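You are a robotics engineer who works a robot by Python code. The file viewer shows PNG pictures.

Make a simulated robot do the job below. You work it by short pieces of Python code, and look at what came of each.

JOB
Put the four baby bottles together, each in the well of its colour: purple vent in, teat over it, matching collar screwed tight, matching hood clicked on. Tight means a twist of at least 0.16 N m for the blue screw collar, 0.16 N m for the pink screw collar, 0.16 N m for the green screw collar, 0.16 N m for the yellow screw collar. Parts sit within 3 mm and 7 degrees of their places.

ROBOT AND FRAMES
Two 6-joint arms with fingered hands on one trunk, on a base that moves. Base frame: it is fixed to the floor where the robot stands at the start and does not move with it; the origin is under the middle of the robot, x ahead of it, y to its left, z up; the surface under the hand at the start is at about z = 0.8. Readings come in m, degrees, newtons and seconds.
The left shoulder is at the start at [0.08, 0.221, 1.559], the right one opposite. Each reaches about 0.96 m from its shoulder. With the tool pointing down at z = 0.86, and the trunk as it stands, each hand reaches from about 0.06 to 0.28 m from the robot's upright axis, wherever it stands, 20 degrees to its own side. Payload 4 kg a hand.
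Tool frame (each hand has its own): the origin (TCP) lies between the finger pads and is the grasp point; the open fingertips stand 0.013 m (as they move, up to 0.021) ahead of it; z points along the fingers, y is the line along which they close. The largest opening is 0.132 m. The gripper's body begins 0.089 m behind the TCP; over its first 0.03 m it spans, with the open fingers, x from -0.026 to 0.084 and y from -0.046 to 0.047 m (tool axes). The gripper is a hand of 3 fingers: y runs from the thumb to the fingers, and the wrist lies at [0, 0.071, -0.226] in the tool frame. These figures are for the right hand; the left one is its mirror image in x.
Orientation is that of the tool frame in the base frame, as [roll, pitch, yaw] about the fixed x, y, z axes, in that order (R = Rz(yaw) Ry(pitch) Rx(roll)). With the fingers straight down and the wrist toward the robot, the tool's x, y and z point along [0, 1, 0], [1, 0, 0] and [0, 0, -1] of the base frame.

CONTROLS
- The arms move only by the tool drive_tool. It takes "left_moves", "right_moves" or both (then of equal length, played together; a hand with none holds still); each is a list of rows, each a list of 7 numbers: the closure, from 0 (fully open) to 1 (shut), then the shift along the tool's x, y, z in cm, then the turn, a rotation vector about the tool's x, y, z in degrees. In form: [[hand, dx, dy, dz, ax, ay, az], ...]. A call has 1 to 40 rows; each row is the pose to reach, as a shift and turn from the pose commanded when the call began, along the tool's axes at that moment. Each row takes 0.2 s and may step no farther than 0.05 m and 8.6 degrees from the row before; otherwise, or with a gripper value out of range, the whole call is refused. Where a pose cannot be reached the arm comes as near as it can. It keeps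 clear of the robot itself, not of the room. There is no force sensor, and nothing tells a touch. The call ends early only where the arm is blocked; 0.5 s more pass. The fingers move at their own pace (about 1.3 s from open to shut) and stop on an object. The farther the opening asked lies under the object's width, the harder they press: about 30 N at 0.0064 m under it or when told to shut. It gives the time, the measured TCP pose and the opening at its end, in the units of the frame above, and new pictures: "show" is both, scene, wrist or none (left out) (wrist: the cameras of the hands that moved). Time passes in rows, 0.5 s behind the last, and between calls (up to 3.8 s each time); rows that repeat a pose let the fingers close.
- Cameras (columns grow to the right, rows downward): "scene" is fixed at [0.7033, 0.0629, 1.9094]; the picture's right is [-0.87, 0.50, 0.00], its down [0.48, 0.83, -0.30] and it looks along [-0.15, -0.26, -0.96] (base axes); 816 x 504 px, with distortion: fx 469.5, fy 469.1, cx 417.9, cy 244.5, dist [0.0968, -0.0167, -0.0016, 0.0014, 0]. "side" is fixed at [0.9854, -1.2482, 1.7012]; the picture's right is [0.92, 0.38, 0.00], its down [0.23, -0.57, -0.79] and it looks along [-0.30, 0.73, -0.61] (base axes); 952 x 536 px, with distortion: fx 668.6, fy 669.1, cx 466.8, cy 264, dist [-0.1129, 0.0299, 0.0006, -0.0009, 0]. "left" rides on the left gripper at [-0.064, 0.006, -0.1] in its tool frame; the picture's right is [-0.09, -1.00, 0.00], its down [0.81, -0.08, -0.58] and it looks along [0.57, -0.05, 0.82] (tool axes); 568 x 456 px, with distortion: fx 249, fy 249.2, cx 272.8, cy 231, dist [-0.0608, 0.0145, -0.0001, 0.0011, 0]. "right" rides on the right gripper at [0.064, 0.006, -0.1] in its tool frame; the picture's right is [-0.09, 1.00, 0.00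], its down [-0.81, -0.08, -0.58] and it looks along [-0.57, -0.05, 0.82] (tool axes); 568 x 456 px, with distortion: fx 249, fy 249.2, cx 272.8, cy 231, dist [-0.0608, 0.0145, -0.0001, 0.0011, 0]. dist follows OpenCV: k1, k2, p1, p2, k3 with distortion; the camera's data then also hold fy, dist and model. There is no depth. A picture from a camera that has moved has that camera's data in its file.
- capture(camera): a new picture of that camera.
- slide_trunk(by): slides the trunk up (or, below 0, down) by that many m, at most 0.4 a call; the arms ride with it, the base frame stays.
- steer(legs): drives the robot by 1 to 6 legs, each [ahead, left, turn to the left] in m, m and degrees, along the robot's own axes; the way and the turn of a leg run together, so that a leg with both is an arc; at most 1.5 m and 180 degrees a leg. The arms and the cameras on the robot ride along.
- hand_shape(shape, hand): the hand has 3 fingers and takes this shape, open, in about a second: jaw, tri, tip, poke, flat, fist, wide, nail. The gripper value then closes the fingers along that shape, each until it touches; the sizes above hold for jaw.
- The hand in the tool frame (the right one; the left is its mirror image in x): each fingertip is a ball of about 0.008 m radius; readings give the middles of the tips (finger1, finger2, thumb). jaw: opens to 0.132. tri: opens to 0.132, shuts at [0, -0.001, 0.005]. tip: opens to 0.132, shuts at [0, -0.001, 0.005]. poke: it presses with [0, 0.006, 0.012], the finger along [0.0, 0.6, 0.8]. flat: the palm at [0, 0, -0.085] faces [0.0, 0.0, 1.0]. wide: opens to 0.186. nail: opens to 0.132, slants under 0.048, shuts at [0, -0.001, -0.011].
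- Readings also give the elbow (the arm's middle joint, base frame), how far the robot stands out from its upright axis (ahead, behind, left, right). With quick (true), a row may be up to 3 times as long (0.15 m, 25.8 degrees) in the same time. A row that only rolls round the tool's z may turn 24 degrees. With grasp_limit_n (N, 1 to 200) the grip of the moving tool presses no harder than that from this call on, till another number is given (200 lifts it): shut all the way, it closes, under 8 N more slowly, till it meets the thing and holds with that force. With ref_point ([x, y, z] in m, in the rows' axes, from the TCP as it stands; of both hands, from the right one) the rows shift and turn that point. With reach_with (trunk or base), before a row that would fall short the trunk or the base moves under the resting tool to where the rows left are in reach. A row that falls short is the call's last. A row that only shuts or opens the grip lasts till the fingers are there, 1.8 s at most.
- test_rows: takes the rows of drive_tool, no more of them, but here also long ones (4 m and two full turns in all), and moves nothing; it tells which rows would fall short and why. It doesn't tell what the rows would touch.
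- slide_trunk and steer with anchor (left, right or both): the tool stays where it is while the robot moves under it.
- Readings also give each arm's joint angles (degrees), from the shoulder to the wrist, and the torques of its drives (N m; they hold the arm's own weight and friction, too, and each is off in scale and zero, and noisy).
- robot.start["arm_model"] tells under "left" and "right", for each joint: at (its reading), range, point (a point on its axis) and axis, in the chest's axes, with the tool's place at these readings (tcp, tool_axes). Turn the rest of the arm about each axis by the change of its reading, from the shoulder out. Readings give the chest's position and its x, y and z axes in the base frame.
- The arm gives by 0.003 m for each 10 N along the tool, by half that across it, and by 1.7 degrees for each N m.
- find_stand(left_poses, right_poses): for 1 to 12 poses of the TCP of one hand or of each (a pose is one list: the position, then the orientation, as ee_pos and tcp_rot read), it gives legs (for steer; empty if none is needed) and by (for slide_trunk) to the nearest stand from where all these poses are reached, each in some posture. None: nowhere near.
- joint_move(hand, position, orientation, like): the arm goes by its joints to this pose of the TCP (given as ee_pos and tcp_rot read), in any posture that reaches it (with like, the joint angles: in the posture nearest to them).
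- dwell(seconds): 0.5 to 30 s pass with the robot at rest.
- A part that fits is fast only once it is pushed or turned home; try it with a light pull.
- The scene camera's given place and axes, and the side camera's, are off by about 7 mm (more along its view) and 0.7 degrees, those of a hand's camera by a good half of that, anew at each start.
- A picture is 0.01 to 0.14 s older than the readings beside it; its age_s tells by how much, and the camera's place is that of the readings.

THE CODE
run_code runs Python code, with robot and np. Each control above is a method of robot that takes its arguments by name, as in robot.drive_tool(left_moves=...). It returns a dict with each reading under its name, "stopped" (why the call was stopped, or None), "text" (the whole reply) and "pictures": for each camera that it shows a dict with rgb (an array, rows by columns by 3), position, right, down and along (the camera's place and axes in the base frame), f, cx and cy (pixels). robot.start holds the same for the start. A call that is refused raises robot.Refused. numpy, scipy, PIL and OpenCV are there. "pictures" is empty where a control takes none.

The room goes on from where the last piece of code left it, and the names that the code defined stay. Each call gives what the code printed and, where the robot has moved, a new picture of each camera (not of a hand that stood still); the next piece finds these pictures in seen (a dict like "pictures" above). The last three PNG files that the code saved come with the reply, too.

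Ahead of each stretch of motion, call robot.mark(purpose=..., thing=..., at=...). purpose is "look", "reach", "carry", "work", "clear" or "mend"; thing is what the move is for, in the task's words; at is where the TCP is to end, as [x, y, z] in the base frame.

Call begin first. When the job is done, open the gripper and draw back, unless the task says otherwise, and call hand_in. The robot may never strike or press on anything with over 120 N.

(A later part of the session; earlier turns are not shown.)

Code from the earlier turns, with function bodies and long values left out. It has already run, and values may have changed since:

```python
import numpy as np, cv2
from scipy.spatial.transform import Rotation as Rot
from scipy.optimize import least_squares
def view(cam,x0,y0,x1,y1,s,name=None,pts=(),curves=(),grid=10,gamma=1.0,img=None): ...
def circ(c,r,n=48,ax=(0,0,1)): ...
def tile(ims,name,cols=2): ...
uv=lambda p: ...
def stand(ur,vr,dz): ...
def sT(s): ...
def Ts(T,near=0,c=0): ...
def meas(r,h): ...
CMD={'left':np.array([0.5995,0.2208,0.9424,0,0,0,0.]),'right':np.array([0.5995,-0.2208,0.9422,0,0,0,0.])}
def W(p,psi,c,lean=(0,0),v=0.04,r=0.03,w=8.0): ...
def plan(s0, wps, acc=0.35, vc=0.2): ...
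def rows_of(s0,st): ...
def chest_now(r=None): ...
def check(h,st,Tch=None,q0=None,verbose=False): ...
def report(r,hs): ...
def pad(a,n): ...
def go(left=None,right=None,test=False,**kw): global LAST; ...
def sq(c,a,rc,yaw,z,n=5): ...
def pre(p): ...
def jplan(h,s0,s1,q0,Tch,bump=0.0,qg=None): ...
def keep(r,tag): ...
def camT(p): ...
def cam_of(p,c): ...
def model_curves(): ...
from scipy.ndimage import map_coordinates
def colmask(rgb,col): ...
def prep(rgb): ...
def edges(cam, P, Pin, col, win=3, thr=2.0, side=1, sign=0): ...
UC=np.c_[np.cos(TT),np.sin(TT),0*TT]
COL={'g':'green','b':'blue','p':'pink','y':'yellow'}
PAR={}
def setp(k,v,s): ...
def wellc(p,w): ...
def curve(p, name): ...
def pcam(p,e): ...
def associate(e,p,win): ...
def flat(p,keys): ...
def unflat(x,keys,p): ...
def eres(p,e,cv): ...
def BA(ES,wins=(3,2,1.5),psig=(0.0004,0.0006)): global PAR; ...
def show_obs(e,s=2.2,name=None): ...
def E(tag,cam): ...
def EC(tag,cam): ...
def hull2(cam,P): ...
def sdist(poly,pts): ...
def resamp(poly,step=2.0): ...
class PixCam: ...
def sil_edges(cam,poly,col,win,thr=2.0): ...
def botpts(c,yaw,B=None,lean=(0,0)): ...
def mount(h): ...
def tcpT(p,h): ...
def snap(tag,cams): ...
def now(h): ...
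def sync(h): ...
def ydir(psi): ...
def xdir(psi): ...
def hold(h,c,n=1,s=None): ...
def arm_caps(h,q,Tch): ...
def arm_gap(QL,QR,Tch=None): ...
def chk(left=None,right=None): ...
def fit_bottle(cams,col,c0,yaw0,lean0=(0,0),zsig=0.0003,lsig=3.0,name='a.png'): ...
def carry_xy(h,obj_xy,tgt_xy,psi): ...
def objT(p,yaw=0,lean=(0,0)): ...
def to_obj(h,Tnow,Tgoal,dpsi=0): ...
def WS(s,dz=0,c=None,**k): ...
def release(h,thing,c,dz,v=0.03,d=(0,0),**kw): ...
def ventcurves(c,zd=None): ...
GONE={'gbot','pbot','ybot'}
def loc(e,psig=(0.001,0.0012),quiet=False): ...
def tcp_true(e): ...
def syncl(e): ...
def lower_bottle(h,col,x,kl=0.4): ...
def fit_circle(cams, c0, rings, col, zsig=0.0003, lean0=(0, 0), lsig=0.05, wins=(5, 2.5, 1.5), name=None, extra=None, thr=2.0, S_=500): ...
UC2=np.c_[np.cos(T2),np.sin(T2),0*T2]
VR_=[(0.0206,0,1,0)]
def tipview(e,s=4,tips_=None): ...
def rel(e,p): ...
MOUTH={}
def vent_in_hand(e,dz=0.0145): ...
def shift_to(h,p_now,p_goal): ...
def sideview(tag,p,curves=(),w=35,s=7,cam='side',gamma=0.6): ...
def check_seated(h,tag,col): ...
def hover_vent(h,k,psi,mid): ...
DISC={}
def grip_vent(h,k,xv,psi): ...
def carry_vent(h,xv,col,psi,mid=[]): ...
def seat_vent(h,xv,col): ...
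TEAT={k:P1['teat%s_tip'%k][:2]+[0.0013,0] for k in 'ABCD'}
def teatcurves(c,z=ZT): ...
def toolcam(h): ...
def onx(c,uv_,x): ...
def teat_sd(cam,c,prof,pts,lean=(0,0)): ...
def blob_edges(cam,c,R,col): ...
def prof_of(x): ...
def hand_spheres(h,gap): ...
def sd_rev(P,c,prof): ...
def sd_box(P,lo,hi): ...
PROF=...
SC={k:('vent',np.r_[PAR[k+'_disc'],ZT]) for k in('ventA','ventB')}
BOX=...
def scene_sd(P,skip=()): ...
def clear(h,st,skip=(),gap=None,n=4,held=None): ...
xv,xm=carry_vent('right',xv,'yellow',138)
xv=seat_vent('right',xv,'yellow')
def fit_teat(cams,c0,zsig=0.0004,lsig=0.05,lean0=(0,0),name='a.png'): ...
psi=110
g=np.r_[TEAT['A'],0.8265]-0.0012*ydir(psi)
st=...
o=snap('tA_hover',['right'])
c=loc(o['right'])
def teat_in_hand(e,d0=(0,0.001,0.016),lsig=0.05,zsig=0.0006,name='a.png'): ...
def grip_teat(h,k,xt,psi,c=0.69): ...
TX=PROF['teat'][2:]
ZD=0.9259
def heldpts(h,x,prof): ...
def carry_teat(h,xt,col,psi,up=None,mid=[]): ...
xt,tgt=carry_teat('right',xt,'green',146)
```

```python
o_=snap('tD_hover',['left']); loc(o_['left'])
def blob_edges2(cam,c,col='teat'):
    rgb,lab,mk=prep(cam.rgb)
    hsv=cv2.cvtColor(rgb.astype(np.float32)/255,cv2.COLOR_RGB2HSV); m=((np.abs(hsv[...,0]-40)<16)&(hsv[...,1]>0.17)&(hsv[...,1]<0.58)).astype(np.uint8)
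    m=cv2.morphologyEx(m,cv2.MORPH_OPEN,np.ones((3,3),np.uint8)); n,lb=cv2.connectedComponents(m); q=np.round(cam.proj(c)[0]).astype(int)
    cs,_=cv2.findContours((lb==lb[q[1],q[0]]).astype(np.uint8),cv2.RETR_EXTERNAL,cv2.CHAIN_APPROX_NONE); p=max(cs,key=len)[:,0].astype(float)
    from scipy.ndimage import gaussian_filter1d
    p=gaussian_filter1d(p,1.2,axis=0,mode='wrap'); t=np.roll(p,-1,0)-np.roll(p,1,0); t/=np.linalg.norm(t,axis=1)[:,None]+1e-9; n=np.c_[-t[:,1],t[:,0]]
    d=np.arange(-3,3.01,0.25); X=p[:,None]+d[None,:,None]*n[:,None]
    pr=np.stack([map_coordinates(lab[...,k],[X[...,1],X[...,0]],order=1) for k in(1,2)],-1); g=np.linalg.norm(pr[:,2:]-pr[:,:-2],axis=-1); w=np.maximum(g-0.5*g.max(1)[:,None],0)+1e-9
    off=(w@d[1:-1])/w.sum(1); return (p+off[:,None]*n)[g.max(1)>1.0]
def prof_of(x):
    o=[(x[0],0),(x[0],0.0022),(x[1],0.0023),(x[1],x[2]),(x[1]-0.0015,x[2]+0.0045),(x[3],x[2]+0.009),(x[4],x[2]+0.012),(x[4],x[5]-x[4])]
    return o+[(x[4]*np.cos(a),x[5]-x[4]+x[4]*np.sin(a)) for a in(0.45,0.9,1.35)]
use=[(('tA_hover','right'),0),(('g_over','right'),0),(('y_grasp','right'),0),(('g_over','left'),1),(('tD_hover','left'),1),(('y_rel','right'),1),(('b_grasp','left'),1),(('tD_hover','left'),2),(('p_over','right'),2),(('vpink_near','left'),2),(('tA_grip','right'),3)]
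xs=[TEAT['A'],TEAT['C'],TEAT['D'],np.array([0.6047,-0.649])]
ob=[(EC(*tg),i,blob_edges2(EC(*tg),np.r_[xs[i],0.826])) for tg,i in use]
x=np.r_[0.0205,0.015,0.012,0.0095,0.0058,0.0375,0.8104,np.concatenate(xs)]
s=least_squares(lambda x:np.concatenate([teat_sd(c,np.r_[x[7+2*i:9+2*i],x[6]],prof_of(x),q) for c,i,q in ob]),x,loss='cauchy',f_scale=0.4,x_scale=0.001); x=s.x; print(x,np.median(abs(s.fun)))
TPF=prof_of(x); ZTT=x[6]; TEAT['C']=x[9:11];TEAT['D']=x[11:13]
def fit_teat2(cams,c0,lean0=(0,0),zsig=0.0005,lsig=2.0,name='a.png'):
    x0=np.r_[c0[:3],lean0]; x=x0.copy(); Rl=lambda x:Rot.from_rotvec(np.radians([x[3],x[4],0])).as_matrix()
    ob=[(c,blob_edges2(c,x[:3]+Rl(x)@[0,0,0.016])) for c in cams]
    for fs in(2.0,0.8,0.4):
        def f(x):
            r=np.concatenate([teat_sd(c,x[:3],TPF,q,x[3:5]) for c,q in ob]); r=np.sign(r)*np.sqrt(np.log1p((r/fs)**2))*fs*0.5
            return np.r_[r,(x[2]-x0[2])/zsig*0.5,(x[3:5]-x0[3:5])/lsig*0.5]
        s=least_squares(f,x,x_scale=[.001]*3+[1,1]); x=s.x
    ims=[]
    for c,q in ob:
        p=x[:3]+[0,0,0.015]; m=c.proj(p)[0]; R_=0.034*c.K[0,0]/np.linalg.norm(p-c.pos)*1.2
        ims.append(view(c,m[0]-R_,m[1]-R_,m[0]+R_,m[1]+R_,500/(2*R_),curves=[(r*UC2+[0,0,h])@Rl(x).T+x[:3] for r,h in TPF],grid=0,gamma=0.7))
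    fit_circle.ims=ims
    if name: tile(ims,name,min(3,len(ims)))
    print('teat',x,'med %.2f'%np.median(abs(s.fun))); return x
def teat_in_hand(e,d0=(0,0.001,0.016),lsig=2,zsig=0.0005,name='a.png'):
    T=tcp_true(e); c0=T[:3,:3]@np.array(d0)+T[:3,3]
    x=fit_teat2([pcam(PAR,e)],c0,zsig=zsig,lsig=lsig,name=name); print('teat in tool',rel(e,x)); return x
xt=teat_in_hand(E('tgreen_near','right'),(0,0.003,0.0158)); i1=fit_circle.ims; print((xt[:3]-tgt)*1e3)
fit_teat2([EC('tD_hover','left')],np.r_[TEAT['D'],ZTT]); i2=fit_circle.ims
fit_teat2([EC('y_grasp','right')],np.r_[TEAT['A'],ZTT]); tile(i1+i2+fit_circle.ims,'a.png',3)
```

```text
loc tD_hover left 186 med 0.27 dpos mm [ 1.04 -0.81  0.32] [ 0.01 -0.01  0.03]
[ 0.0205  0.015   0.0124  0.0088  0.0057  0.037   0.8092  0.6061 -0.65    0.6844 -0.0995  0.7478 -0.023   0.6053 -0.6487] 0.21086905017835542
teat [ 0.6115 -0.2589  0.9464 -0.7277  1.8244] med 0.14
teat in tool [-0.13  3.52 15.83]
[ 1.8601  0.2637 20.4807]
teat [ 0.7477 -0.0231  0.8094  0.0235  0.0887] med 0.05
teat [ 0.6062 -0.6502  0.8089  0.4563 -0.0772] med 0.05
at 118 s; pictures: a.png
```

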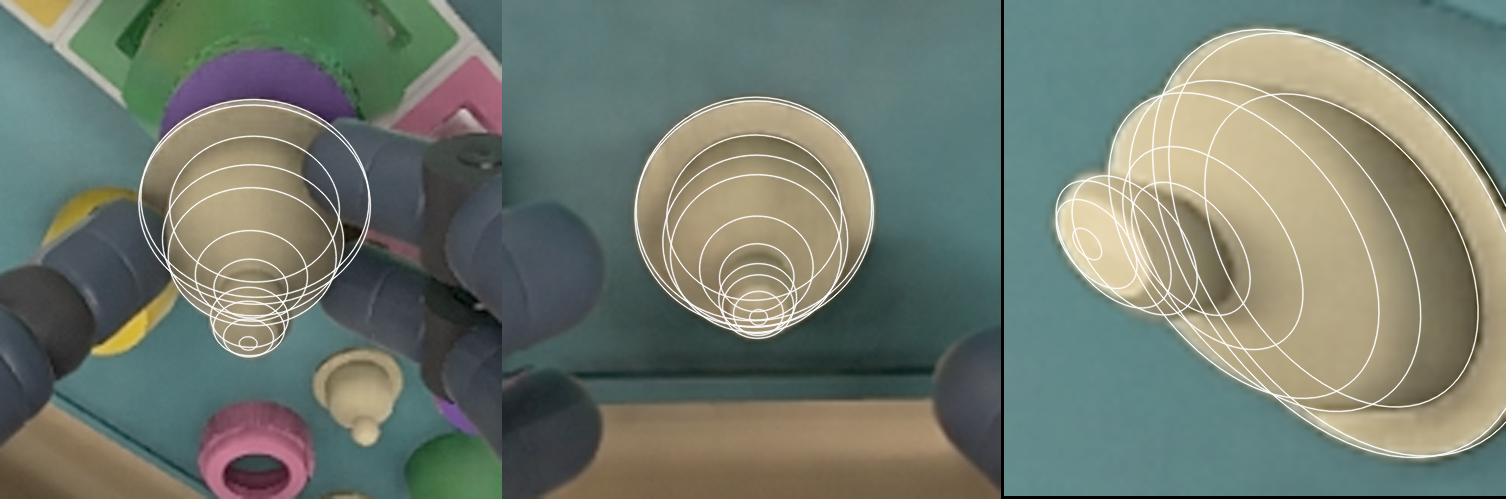

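```python
def seat_teat(h,xt,tgt,col):
    d0=sT(CMD[h])[:3,:3].T@(xt[:3]-CMD[h][:3])
    sg=CMD[h].copy(); sg[:3]+=tgt-xt[:3]+[0,0,-0.001]
    st=plan(CMD[h],[WS(sg,0.013,v=0.005,r=0.002),WS(sg,0,v=0.004)])
    r=go(**{h:st}); tag='t%s_on'%col
    o=snap(tag,[h,'side']); c=loc(o[h]); syncl(o[h]); xt=teat_in_hand(o[h],d0); print('teat-tgt',(xt[:3]-tgt)*1e3)
    m=c.proj(xt[:3])[0]
    tile(fit_circle.ims+[view(c,m[0]-60,m[1]-70,m[0]+60,m[1]+50,4.2,grid=0,gamma=0.6),sideview(tag,xt,w=25,s=10)],'a.png',3); return xt
xt=teat_in_hand(E('tgreen_near','right'),(0,0.003,0.0171),zsig=0.0003); print((xt[:3]-tgt)*1e3)
xt=seat_teat('right',xt,tgt,'green')
```

```text
teat [ 0.6117 -0.2587  0.9454 -1.78    2.4459] med 0.20
teat in tool [-0.37  3.52 16.86]
[ 1.997   0.4535 19.4541]
right t 119.2 meas [ 0.6125 -0.2594  0.9422] psi 145.8 err mm [0.1 1.9 0.4] deg [-0.04  0.15 -0.  ] gap 0.0232 q [-42.1, -6.7, 0.0, 100.7, -39.8, -88.3, -98.5] tq [0.48, 6.01, 1.7, 3.31, -0.01, 0.0, 0.01]
loc tgreen_on right 282 med 0.11 dpos mm [-0.34  0.11 -0.64] [-0.04 -0.02  0.02]
syncl right [-0.1  0.8  1.4] [ 0.    0.09 -0.09]
teat [ 0.6102 -0.2583  0.9269 -1.2794  1.05  ] med 0.22
teat in tool [-0.71  3.1  16.26]
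teat-tgt [0.497  0.876  0.9878]
at 119 s; pictures: scene, right, side, a.png
```

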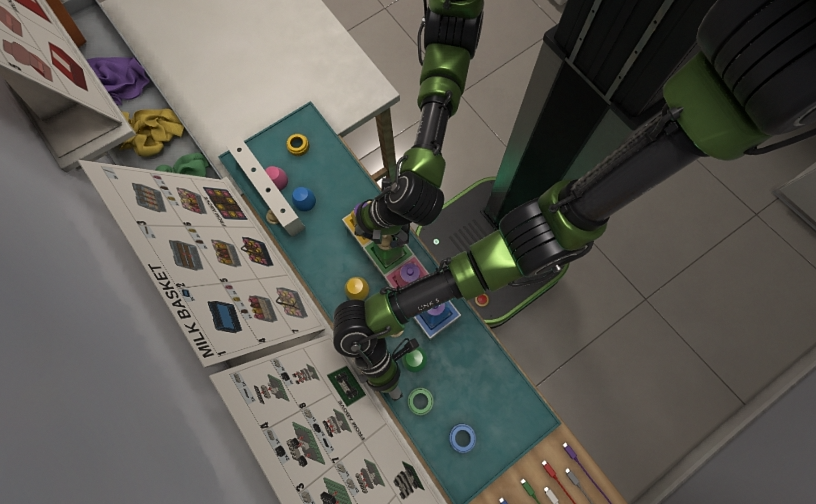

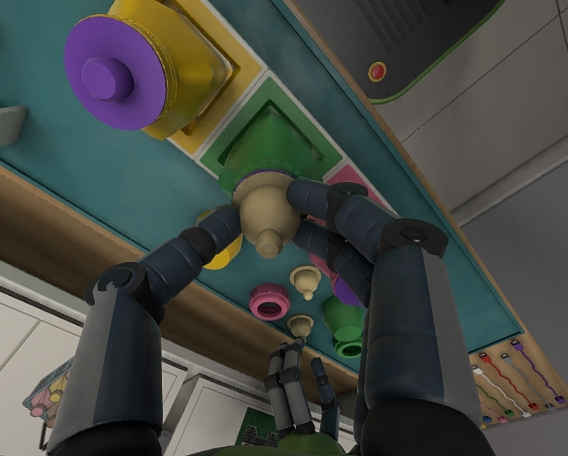

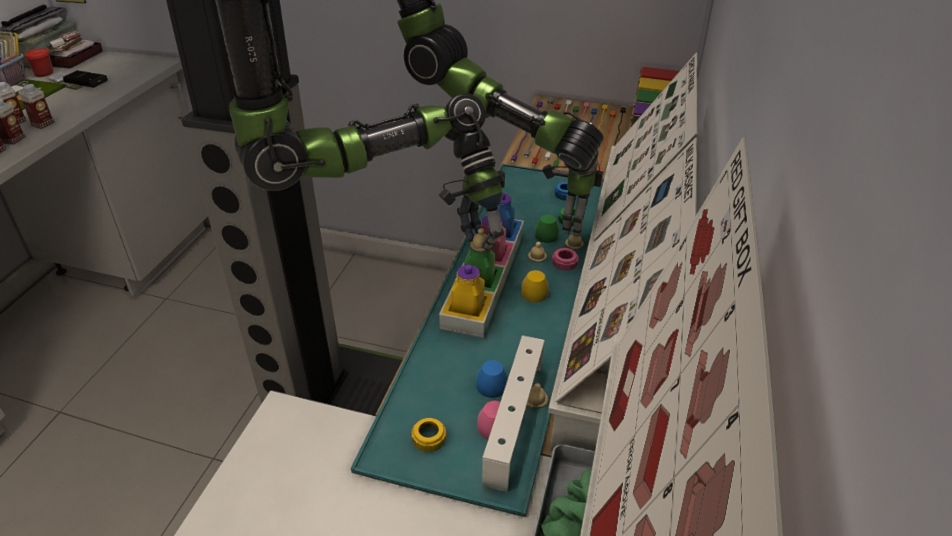

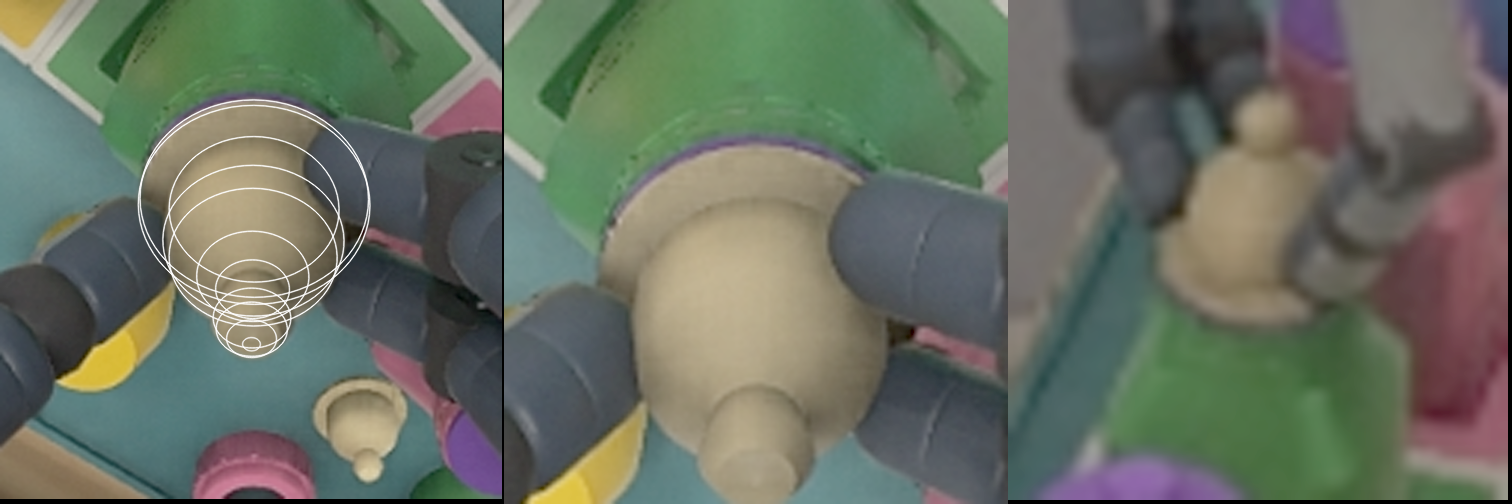

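```python
TSEAT={}
def check_teat(h,col,tgt):
    tag='t%s_done'%col; o=snap(tag,[h]); c=loc(o[h]); syncl(o[h])
    x=fit_teat2([c],tgt,zsig=0.002,lsig=3,name='b.png'); print('seated teat-tgt',(x[:3]-tgt)*1e3); TSEAT[col]=x; SC['teat_'+col]=('teat',x[:3]); return x
release('right','teat',0.66,0.042,v=0.02)
check_teat('right','green',tgt);
```

```text
right t 121.4 meas [ 0.6125 -0.2614  0.9821] psi 145.8 err mm [ 0.2 -0.9 -3.1] deg [-0.05  0.03  0.23] gap 0.0444 q [-42.0, -6.7, 0.0, 107.4, -39.9, -93.4, -102.9] tq [0.14, 9.74, 1.81, 5.69, -0.71, -0.08, -0.1]
loc tgreen_done right 337 med 0.12 dpos mm [ 0.3  -0.32 -1.31] [-0.   -0.04  0.01]
syncl right [-0.1 -0.5 -2.1] [ 0.05 -0.09  0.  ]
teat [ 0.6094 -0.2587  0.929  -0.263   0.1053] med 0.09
seated teat-tgt [-0.2268  0.4619  3.0816]
at 121 s; pictures: scene, right, side, b.png
```

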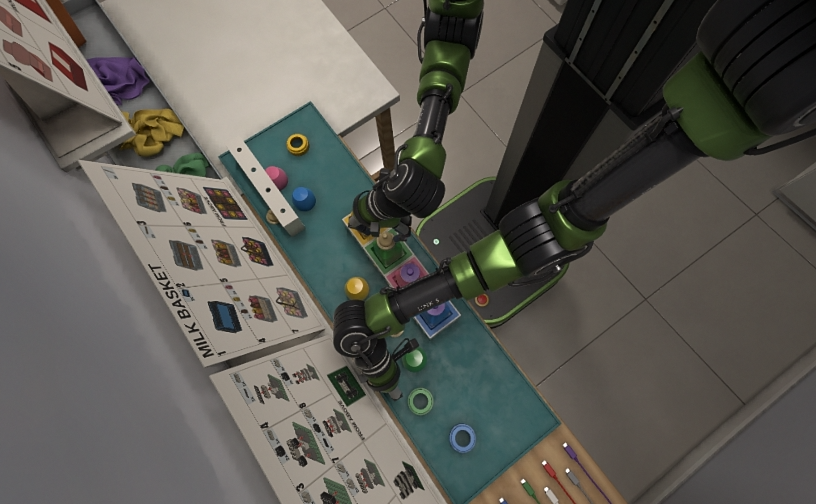

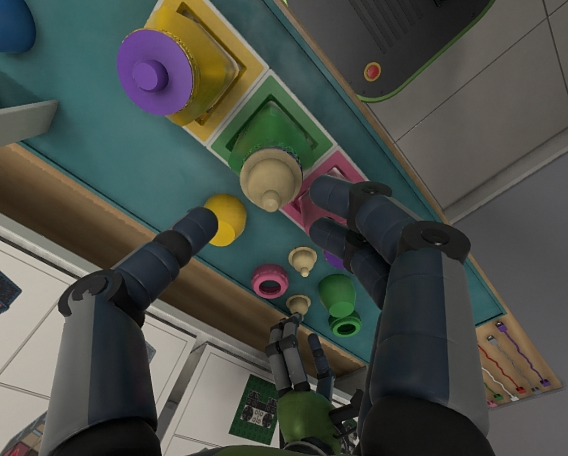

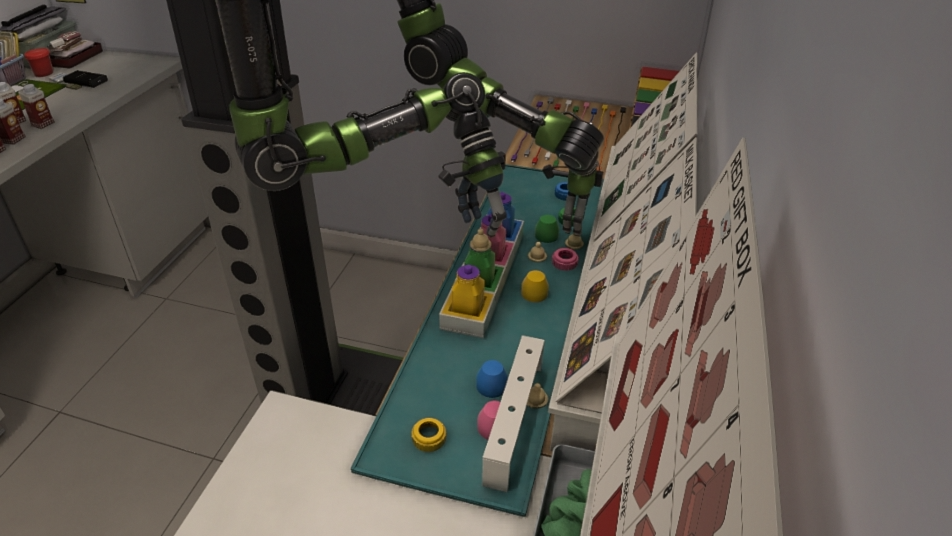

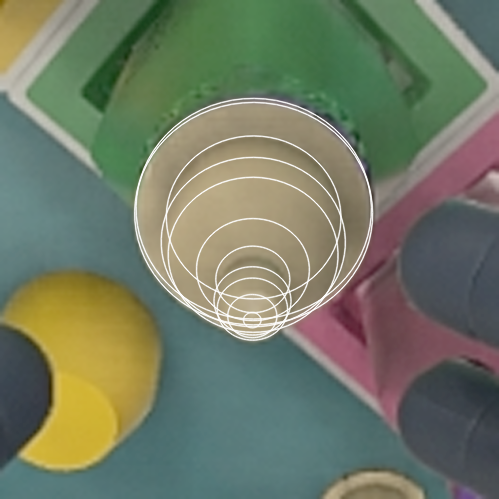

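```python
o=snap('tgreen_done',['side','scene'])
x=fit_teat2([EC('tgreen_done','right'),EC('tgreen_done','side')],tgt,zsig=0.004,lsig=3,name='a.png'); print((x[:3]-tgt)*1e3)
x=fit_teat2([EC('tgreen_done','right')],tgt,zsig=0.0001,lsig=3,name=None); print((x[:3]-tgt)*1e3)
cv=[circ(tgt+[0,0,h],r) for r,h in TPF]
c=EC('tgreen_done','right'); m=c.proj(tgt)[0]
tile([sideview('tgreen_done',tgt+[0,0,0.01],cv,w=22,s=12),sideview('tgreen_done',tgt+[0,0,0.01],w=22,s=12),view(c,m[0]-44,m[1]-44,m[0]+44,m[1]+44,6,grid=0,gamma=0.6),sideview('tgreen_done',tgt+[0,0,0.01],cv,w=22,s=12,cam='scene')],'b.png')
```

```text
teat [ 0.6096 -0.2585  0.9285 -0.1832  0.1808] med 0.11
[-0.0119  0.6557  2.5544]
teat [ 0.61   -0.2582  0.9259 -1.8734  1.1226] med 0.22
[0.385  0.946  0.0322]
at 121 s; pictures: a.png, b.png
```

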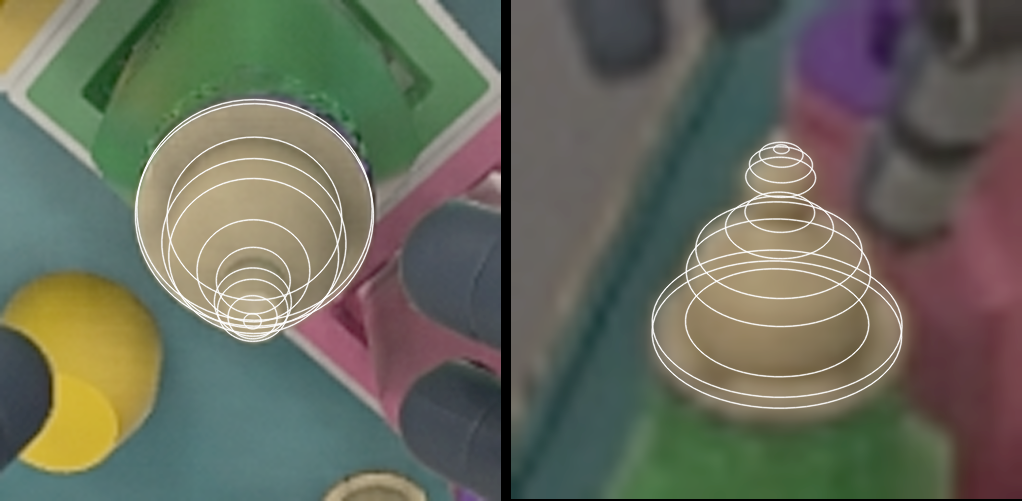

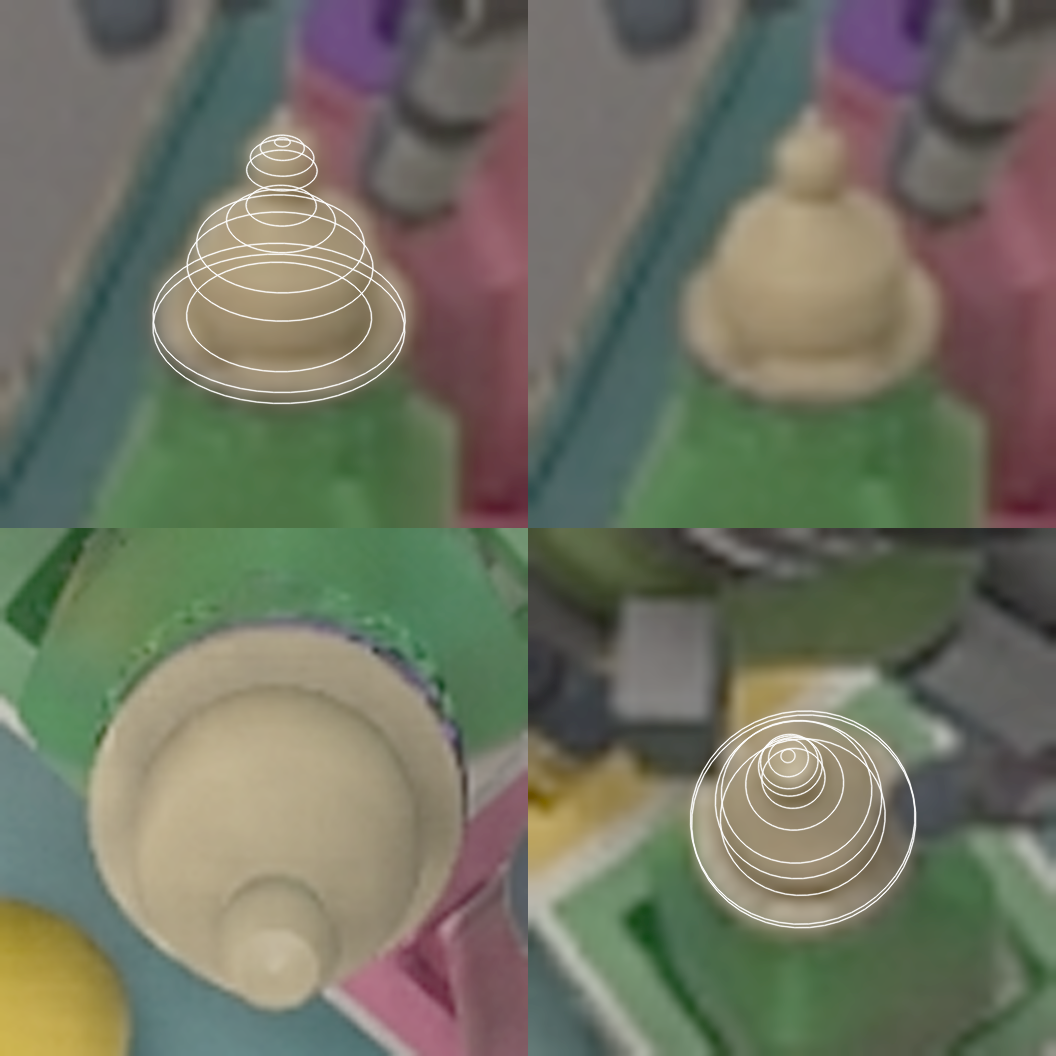

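```python
ZD=0.9275; ZT=0.8092
def sil_fit_edges(cam,c,prof,col,win,lean=(0,0)):
    Rl=Rot.from_rotvec(np.radians([lean[0],lean[1],0])).as_matrix()
    P=np.concatenate([(r*UC+[0,0,h])@Rl.T+c for r,h in prof]); return sil_edges(cam,hull2(cam,P),col,win)
def hull_res(cam,c,prof,q,lean=(0,0)):
    Rl=Rot.from_rotvec(np.radians([lean[0],lean[1],0])).as_matrix()
    return sdist(hull2(cam,np.concatenate([(r*UC+[0,0,h])@Rl.T+c for r,h in prof])),q)
HH=[0,0.008,0.016,0.024,0.034]
hp=lambda x:[(r,h) for r,h in zip(x[:5],HH)]+[(0.0181,0.0451)]
use=[(('tA_hover','right'),'p'),(('g_over','right'),'p'),(('g_over','right'),'b'),(('y_rel','right'),'y'),(('ventA_hover','right'),'b'),(('y_rel','right'),'b'),(('p_over','right'),'y'),(('vpink_in','left'),'g'),(('vD_at','left'),'y'),(('tA_grip','right'),'p'),(('start','side'),'y'),(('start','side'),'g'),(('start','right'),'b')]
x=np.array([0.0275,0.0275,0.027,0.0255,0.0225])
for win in(3,1.5):
    ob=[(EC(*tg),np.r_[PAR[k+'hood'],ZT],sil_fit_edges(EC(*tg),np.r_[PAR[k+'hood'],ZT],hp(x),COL[k],win)) for tg,k in use]
    s=least_squares(lambda x:np.r_[np.concatenate([hull_res(c,p,hp(x),q) for c,p,q in ob]),np.diff(x,2)*500],x,loss='cauchy',f_scale=0.4,x_scale=0.001); x=s.x; print(x,np.median(abs(s.fun)))
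PROF['hood']=hp(x)
def zoom(c,p,R,curves=(),S_=450,gamma=0.7):
    m=c.proj(p)[0]; R_=R*c.K[0,0]/np.linalg.norm(p-c.pos)*1.2; return view(c,m[0]-R_,m[1]-R_,m[0]+R_,m[1]+R_,S_/(2*R_),curves=curves,grid=0,gamma=gamma)
ims=[zoom(c,p+[0,0,0.022],0.042,[circ(p+[0,0,h],r) for r,h in PROF['hood']]) for c,p,q in [ob[i] for i in(0,2,3,4,7,9)]]
tile(ims,'a.png',3)
CP=[(0.0275,0),(0.0275,0.0155),(0.024,0.0156),(0.024,0.0214),(0.016,0.0214)]
ims=[]
for tg,k in((('tA_grip','right'),'y'),(('tD_hover','left'),'g'),(('vpink_in','left'),'p'),(('y_rel','right'),'p'),(('b_grasp','left'),'p'),(('ventB_at','right'),'y')):
    p=np.r_[PAR[k+'col'],ZT]; ims.append(zoom(EC(*tg),p+[0,0,0.01],0.038,[circ(p+[0,0,h],r) for r,h in CP],S_=520))
tile(ims,'b.png',3)
```

```text
[0.0278 0.0276 0.0274 0.0264 0.0224] 0.23378034289349348
[0.0278 0.0276 0.0274 0.0264 0.0224] 0.23567087648117335
at 121 s; pictures: a.png, b.png
```

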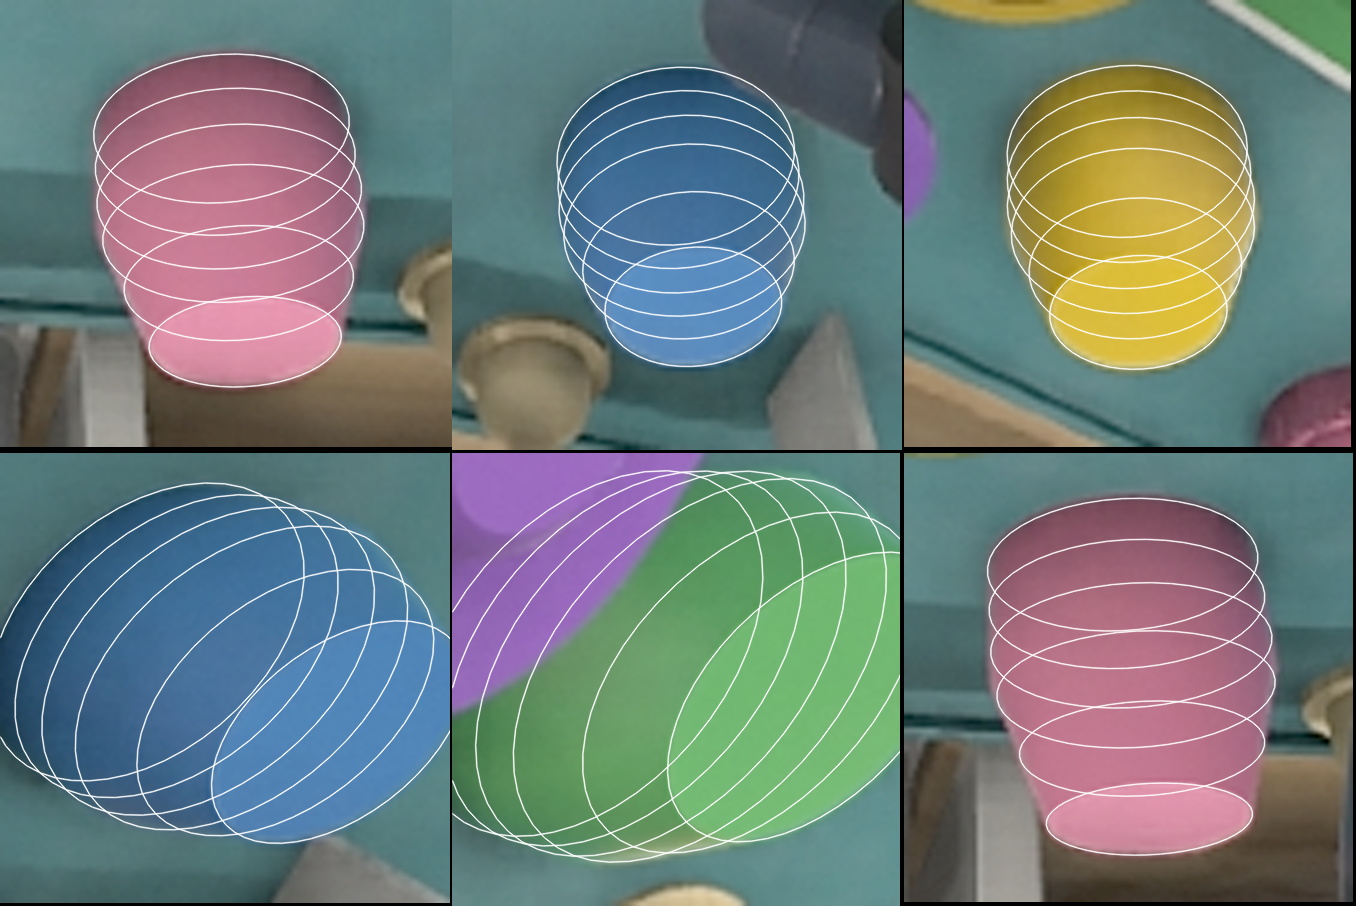

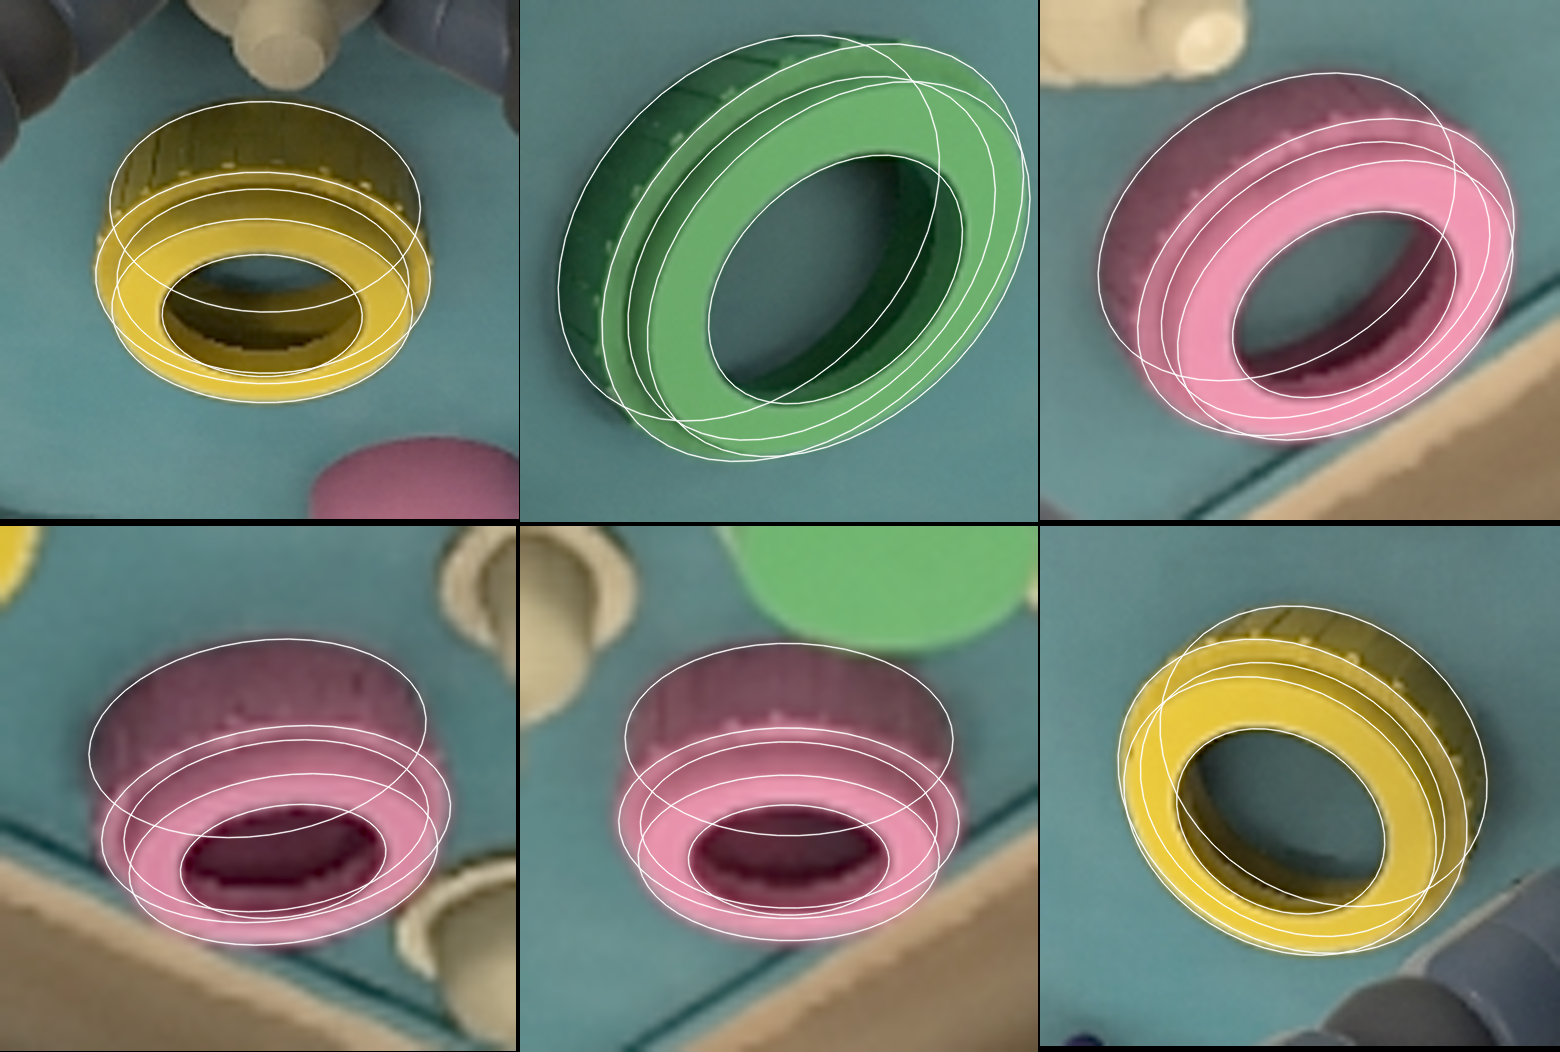

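```python
PROF['hood']=[(0.0277,0),(0.0276,0.021),(0.0181,0.0451)]; PROF['col']=[(0.0278,0),(0.0278,0.0155),(0.024,0.0156),(0.024,0.0214)]
for k in list(SC):
    if k[-3:] in('col','ood') or k in('teatB','teatC','teatD'): SC[k][1][2]=ZT
BOX['tray']=((0.49,-0.80,0.7),(1.0,0.6,ZT))
def clear(h,st,skip=(),gap=None,n=4,held=None,ret=False):
    best={}; st=np.array(st)
    if len(st)>1: st=np.stack([np.interp(np.arange(0,len(st)-0.99,0.5),np.arange(len(st)),st[:,j]) for j in range(7)],1)
    for i,s in enumerate(st):
        g=max(0.132*(1-s[6]),gap or 0); P,r,tg=hand_spheres(h,g)
        if held is not None: P=np.r_[P,held]; r=np.r_[r,np.zeros(len(held))]; tg=tg+['held']*len(held)
        T=sT(s); P=P@T[:3,:3].T+T[:3,3]
        for k,d in scene_sd(P,skip).items():
            d=d-r; j=d.argmin()
            if k not in best or d[j]<best[k][0]: best[k]=(float(d[j]),tg[j],i/2)
    o=[(k,round(v[0]*1e3,1),v[1],v[2]) for k,v in sorted(best.items(),key=lambda kv:kv[1][0])[:n]]
    if ret: return o
    print('clear',h,o)
def tilted(p,psi,tilt,hd,c,yoff=0.0005):
    # ball-centre plane passes through p; the hand leans by tilt toward heading hd
    a=np.radians(hd); s=np.r_[p,psi,tilt*-np.sin(a),tilt*np.cos(a),c]; R=sT(s)[:3,:3]; s[:3]-=R@[0,yoff,0.0047]; return s
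print(uv(PAR['phood']),uv(PAR['bhood']),uv(PAR['yhood']),uv(PAR['ghood']))
for psi,tilt in((96,15),(96,20),(96,25),(86,22),(106,22)):
    s=tilted(np.r_[PAR['phood'],ZT+0.015],psi,tilt,psi+90,0.5); print(psi,tilt,clear('right',[s],skip=('phood',),ret=True)); check('right',[s],q0=[0,20,0,70,-40,-90,-90])
for psi in(86,96,106,116):
    s=tilted(np.r_[PAR['bhood'],ZT+0.013],psi,0,psi+90,0.5); print(psi,clear('right',[s],skip=('bhood',),ret=True))
```

```text
[ 0.6932 -0.6539] [ 0.6669 -0.5661] [ 0.6888 -0.2987] [ 0.6742 -0.0897]
96 15 [('bar', 1.1, 'mid', 0.0), ('tray', 3.6, 'tip', 0.0), ('bhood', 5.6, 'tip', 0.0), ('teatB', 33.6, 'tip', 0.0)]
right rows 1 ikerr 0.0000 min margin 57.7 at 0 min j4 69 max dq 0 end [ 12.   3.   0.  69. -44. -57. -77.]
96 20 [('tray', 2.6, 'tip', 0.0), ('bhood', 4.7, 'tip', 0.0), ('bar', 5.2, 'mid', 0.0), ('teatB', 34.2, 'tip', 0.0)]
right rows 1 ikerr 0.0000 min margin 62.3 at 0 min j4 71 max dq 0 end [ 13.   0.   0.  71. -46. -53. -73.]
96 25 [('tray', 1.7, 'tip', 0.0), ('bhood', 3.8, 'tip', 0.0), ('bar', 9.4, 'mid', 0.0), ('teatB', 34.8, 'tip', 0.0)]
right rows 1 ikerr 0.0000 min margin 64.1 at 0 min j4 72 max dq 0 end [ 13.  -2.   0.  72. -48. -48. -68.]
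86 22 [('bar', -1.4, 'mid', 0.0), ('tray', 2.2, 'tip', 0.0), ('bhood', 4.5, 'tip', 0.0), ('teatB', 31.9, 'tip', 0.0)]
right rows 1 ikerr 0.0000 min margin 55.6 at 0 min j4 70 max dq 0 end [ 10.   1.   0.  70. -48. -59. -61.]
106 22 [('tray', 2.2, 'tip', 0.0), ('bhood', 7.6, 'tip', 0.0), ('bar', 9.0, 'mid', 0.0), ('leg2', 38.4, 'mid', 0.0)]
right rows 1 ikerr 0.0000 min margin 64.4 at 0 min j4 73 max dq 0 end [ 16.  -2.   0.  73. -42. -42. -83.]
86 [('bar', 3.9, 'mid', 0.0), ('tray', 4.7, 'tip', 0.0), ('leg1', 5.9, 'mid', 0.0), ('phood', 16.9, 'tip', 0.0)]
96 [('tray', 4.7, 'tip', 0.0), ('phood', 10.9, 'tip', 0.0), ('bar', 12.9, 'prox', 0.0), ('leg1', 13.5, 'mid', 0.0)]
106 [('tray', 4.7, 'tip', 0.0), ('phood', 7.0, 'tip', 0.0), ('bar', 15.3, 'mid', 0.0), ('leg1', 22.5, 'mid', 0.0)]
116 [('tray', 4.7, 'tip', 0.0), ('bar', 5.4, 'mid', 0.0), ('phood', 6.3, 'tip', 0.0), ('leg1', 31.3, 'prox', 0.0)]
at 121 s; pictures: none, as the robot has not moved
```

```python
st=plan(CMD['right'],[W(CMD['right'][:3]+[0.02,-0.07,0.0],138,0.6),W([0.69,-0.565,0.94],104,0.5)])
chk(right=st); clear('right',st)
robot.mark(purpose='reach',thing='blue hood',at=[0.69,-0.565,0.94])
r=go(right=st); GONE|={'ventA_disc','ventB_disc'}
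o=snap('r_wait',['right']); loc(o['right'])
o=snap('tD_hover2',['left']); c=loc(o['left']); syncl(o['left'])
xt=fit_teat2([c],np.r_[TEAT['D'],ZT],zsig=0.0003,lsig=0.05); print(rel(o['left'],xt))
def grip_teat(h,k,xt,psi,c=0.69):
    g=np.r_[xt[:2],xt[2]+0.0168]-0.0012*ydir(psi)
    st=plan(CMD[h],[W(g+[0,0,0.016],psi,c,v=0.014,r=0.003),W(g,psi,c,v=0.006)]); check(h,st); clear(h,st,skip=('teat'+k,'tray'))
    robot.mark(purpose='reach',thing='teat',at=g.tolist())
    r=go(**{h:np.r_[st,hold(h,1,1,st[-1])]},grasp_limit_n=7); print(r[h+'_fingertips'])
    o=snap('t%s_grip'%k,[h]); loc(o[h]); syncl(o[h]); SC.pop('teat'+k)
    T=tcp_true(o[h]); x=teat_in_hand(o[h],T[:3,:3].T@(xt[:3]-T[:3,3])); return x
xt=grip_teat('left','D',xt,-90)
```

```text
right rows 10 ikerr 0.0000 min margin 22.3 at 0 min j4 98 max dq 7 end [  10.   -5.    0.   98.  -38.  -81. -106.]
arm gap 0.047 at 0
clear right [('teat_green', 5.2, 'tip', 0.5), ('ventA', 23.5, 'tip', 3.5), ('ventB', 32.7, 'tip', 0.5), ('yellowbot', 33.1, 'tip', 4.0)]
right t 124.1 meas [ 0.6872 -0.5656  0.9373] psi 103.9 err mm [-2.8 -0.6 -2.7] deg [-0.1   0.12 -0.07] gap 0.0656 q [10.3, -6.0, 0.0, 99.4, -38.1, -81.1, -106.3] tq [0.04, 10.07, 1.81, 5.28, -0.73, 0.05, -0.03]
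loc r_wait right 321 med 0.12 dpos mm [-0.21  0.34 -1.08] [0.01 0.   0.03]
loc tD_hover2 left 183 med 0.24 dpos mm [ 0.92 -0.97 -0.51] [0.01 0.04 0.  ]
syncl left [-0.7 -1.6  0.2] [0.11 0.23 0.29]
teat [ 0.7478 -0.0231  0.8093  0.0003  0.0004] med 0.05
[ 0.98 -0.15 57.37]
left rows 5 ikerr 0.0000 min margin 33.2 at 0 min j4 43 max dq 4 end [-13.  22.   0.  43. -41. -76. -69.]
clear left [('pcol', 7.9, 'tip', 4.0), ('ledge', 18.5, 'palm', 4.0), ('board', 19.9, 'prox', 3.5), ('gcol', 25.3, 'tip', 4.0)]
left t 126.9 meas [ 0.7485 -0.0212  0.8249] psi -89.9 err mm [ 0.7  0.7 -1.2] deg [ 0.1  0.  -0.1] gap 0.0239 q [-13.2, 21.1, 0.0, 45.5, -40.9, -76.6, -69.2] tq [-0.68, 15.75, 1.37, 5.96, -0.46, -0.27, -0.07]
[[-0.0127, 0.0208, 0.0049], [0.0116, 0.0194, 0.0049], [0.0001, -0.0188, 0.0029]]
loc tD_grip left 147 med 0.39 dpos mm [ 0.73  0.02 -0.65] [ 0.01 -0.05  0.01]
syncl left [ 0.6  0.4 -1. ] [ 0.07 -0.12  0.01]
teat [ 0.7482 -0.0224  0.8098  2.3157  0.9611] med 0.16
teat in tool [-0.17  0.95 15.33]
at 127 s; pictures: scene, right, left, side, a.png
```

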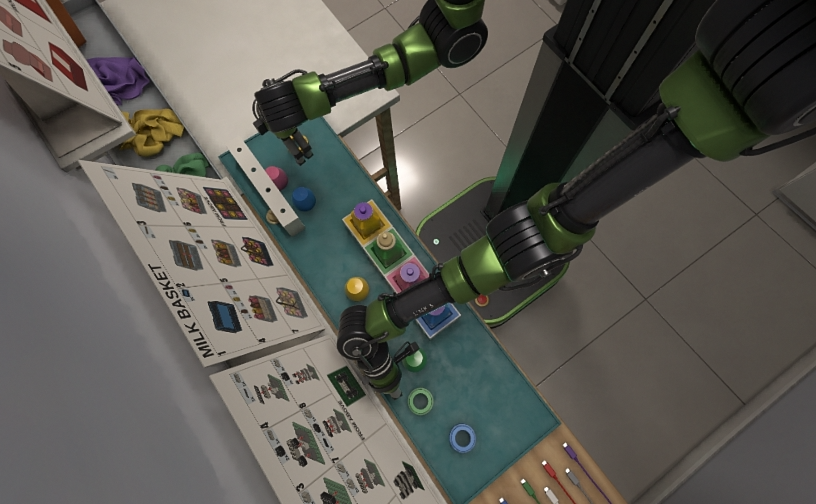

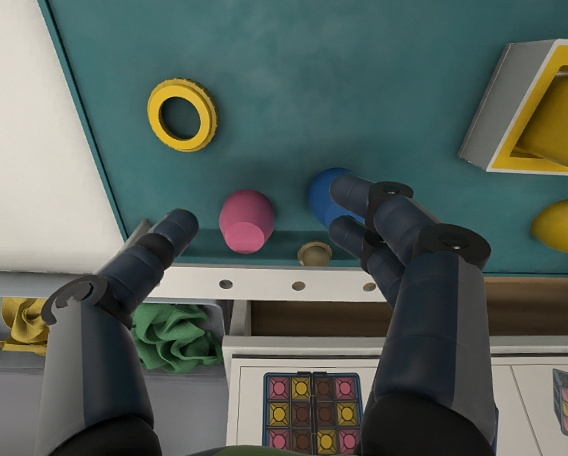

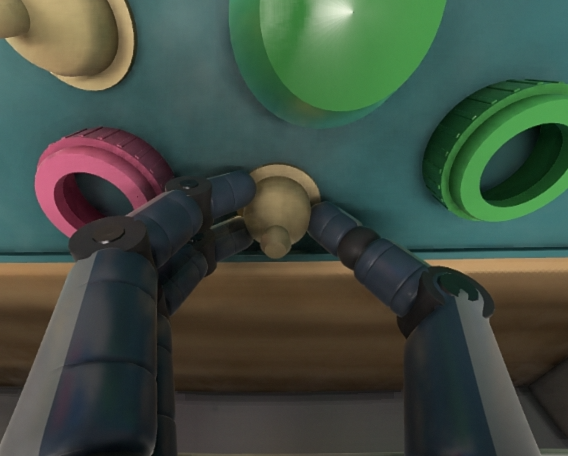

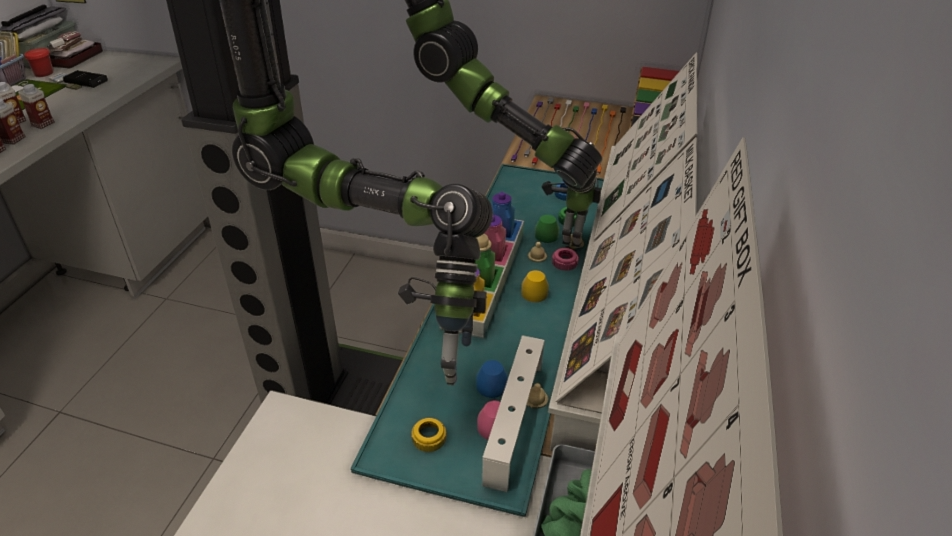

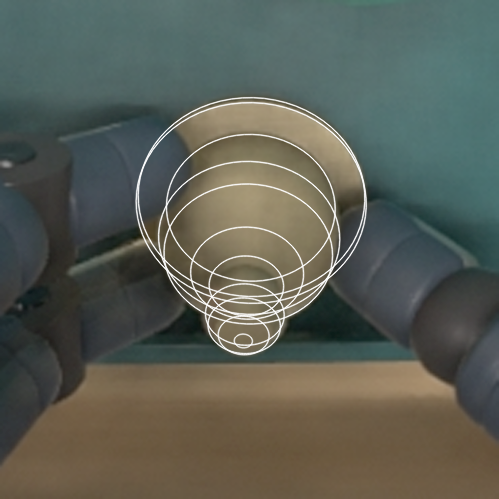

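```python
def carry_teat(h,xt,col,psi,up=None,mid=[]):
    s0=CMD[h].copy(); tgt=0.5*(DISC[col][:2]+MOUTH[col][:2]); t=carry_xy(h,xt,tgt,psi); dz=s0[2]-xt[2]
    d=np.r_[t-s0[:2],0]; d/=np.linalg.norm(d)
    up=up or [WS(s0,0.02,v=0.012,r=0.005),W(s0[:3]+0.02*d+[0,0,0.15],0.7*s0[3]+0.3*psi,1,v=0.035,r=0.05)]
    st=plan(s0,up+mid+[W(np.r_[t,0.98],psi,1,v=0.035,r=0.012),W(np.r_[t,ZD+0.019+dz],psi,1,v=0.008)])
    chk(**{h:st}); cl=clear(h,st,gap=0.023,held=heldpts(h,xt,PROF['teat']),skip=('tray',),ret=True); print(cl); assert cl[0][1]>3
    robot.mark(purpose='carry',thing='teat',at=[t[0],t[1],ZD+dz])
    d0=sT(s0)[:3,:3].T@(xt[:3]-s0[:3])
    r=go(**{h:st}); tag='t%s_near'%col
    o=snap(tag,[h,'side']); c=loc(o[h]); syncl(o[h]); xt=teat_in_hand(o[h],d0); i1=fit_circle.ims
    xd=fit_circle([c],np.r_[tgt,0.9255],VR_,'purple',wins=(2,1.5),zsig=0.0001); print('disc-tgt',(xd[:2]-tgt)*1e3,'teat-tgt',(xt[:3]-np.r_[tgt,ZD])*1e3)
    tile(i1+fit_circle.ims+[sideview(tag,xt,w=25,s=10)],'a.png',3); return xt,np.r_[tgt,ZD]
s0=CMD['left']
xt,tgt=carry_teat('left',xt,'pink',-130,up=[WS(s0,0.02,v=0.012,r=0.005),W(s0[:3]+[-0.008,0,0.08],-92,1,v=0.03,r=0.02),W(s0[:3]+[-0.04,-0.04,0.152],-108,1,v=0.035,r=0.04)])
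```

```text
left rows 14 ikerr 0.0000 min margin 21.0 at 10 min j4 47 max dq 9 end [-41.  -7.   0. 104. -40. -92. -99.]
arm gap 0.146 at 13
[('ventC', 13.4, 'held', 13.0), ('pcol', 18.8, 'tip', 0.0), ('ledge', 20.1, 'prox', 0.0), ('board', 20.8, 'prox', 1.0)]
left t 130.3 meas [ 0.6003 -0.1694  0.9644] psi -130.0 err mm [-0.9 -0.4  2.6] deg [-0.   -0.14 -0.01] gap 0.0224 q [-40.9, -7.4, 0.0, 104.9, -39.9, -92.3, -98.7] tq [0.76, 7.48, 1.18, 6.11, -0.42, 0.06, -0.13]
loc tpink_near left 299 med 0.13 dpos mm [0.39 0.06 0.7 ] [-0.01 -0.07  0.04]
syncl left [-0.4 -0.3  1.1] [-0.01 -0.06 -0.13]
teat [ 0.5993 -0.1699  0.9478  0.3741  1.0311] med 0.17
teat in tool [-0.79  1.37 15.16]
purple circle [ 0.6001 -0.1693  0.9255 -0.0014 -0.0005] med 0.18 [27]
disc-tgt [-0.3503  0.411 ] teat-tgt [-1.0869 -0.2228 20.295 ]
at 130 s; pictures: scene, left, side, a.png
```

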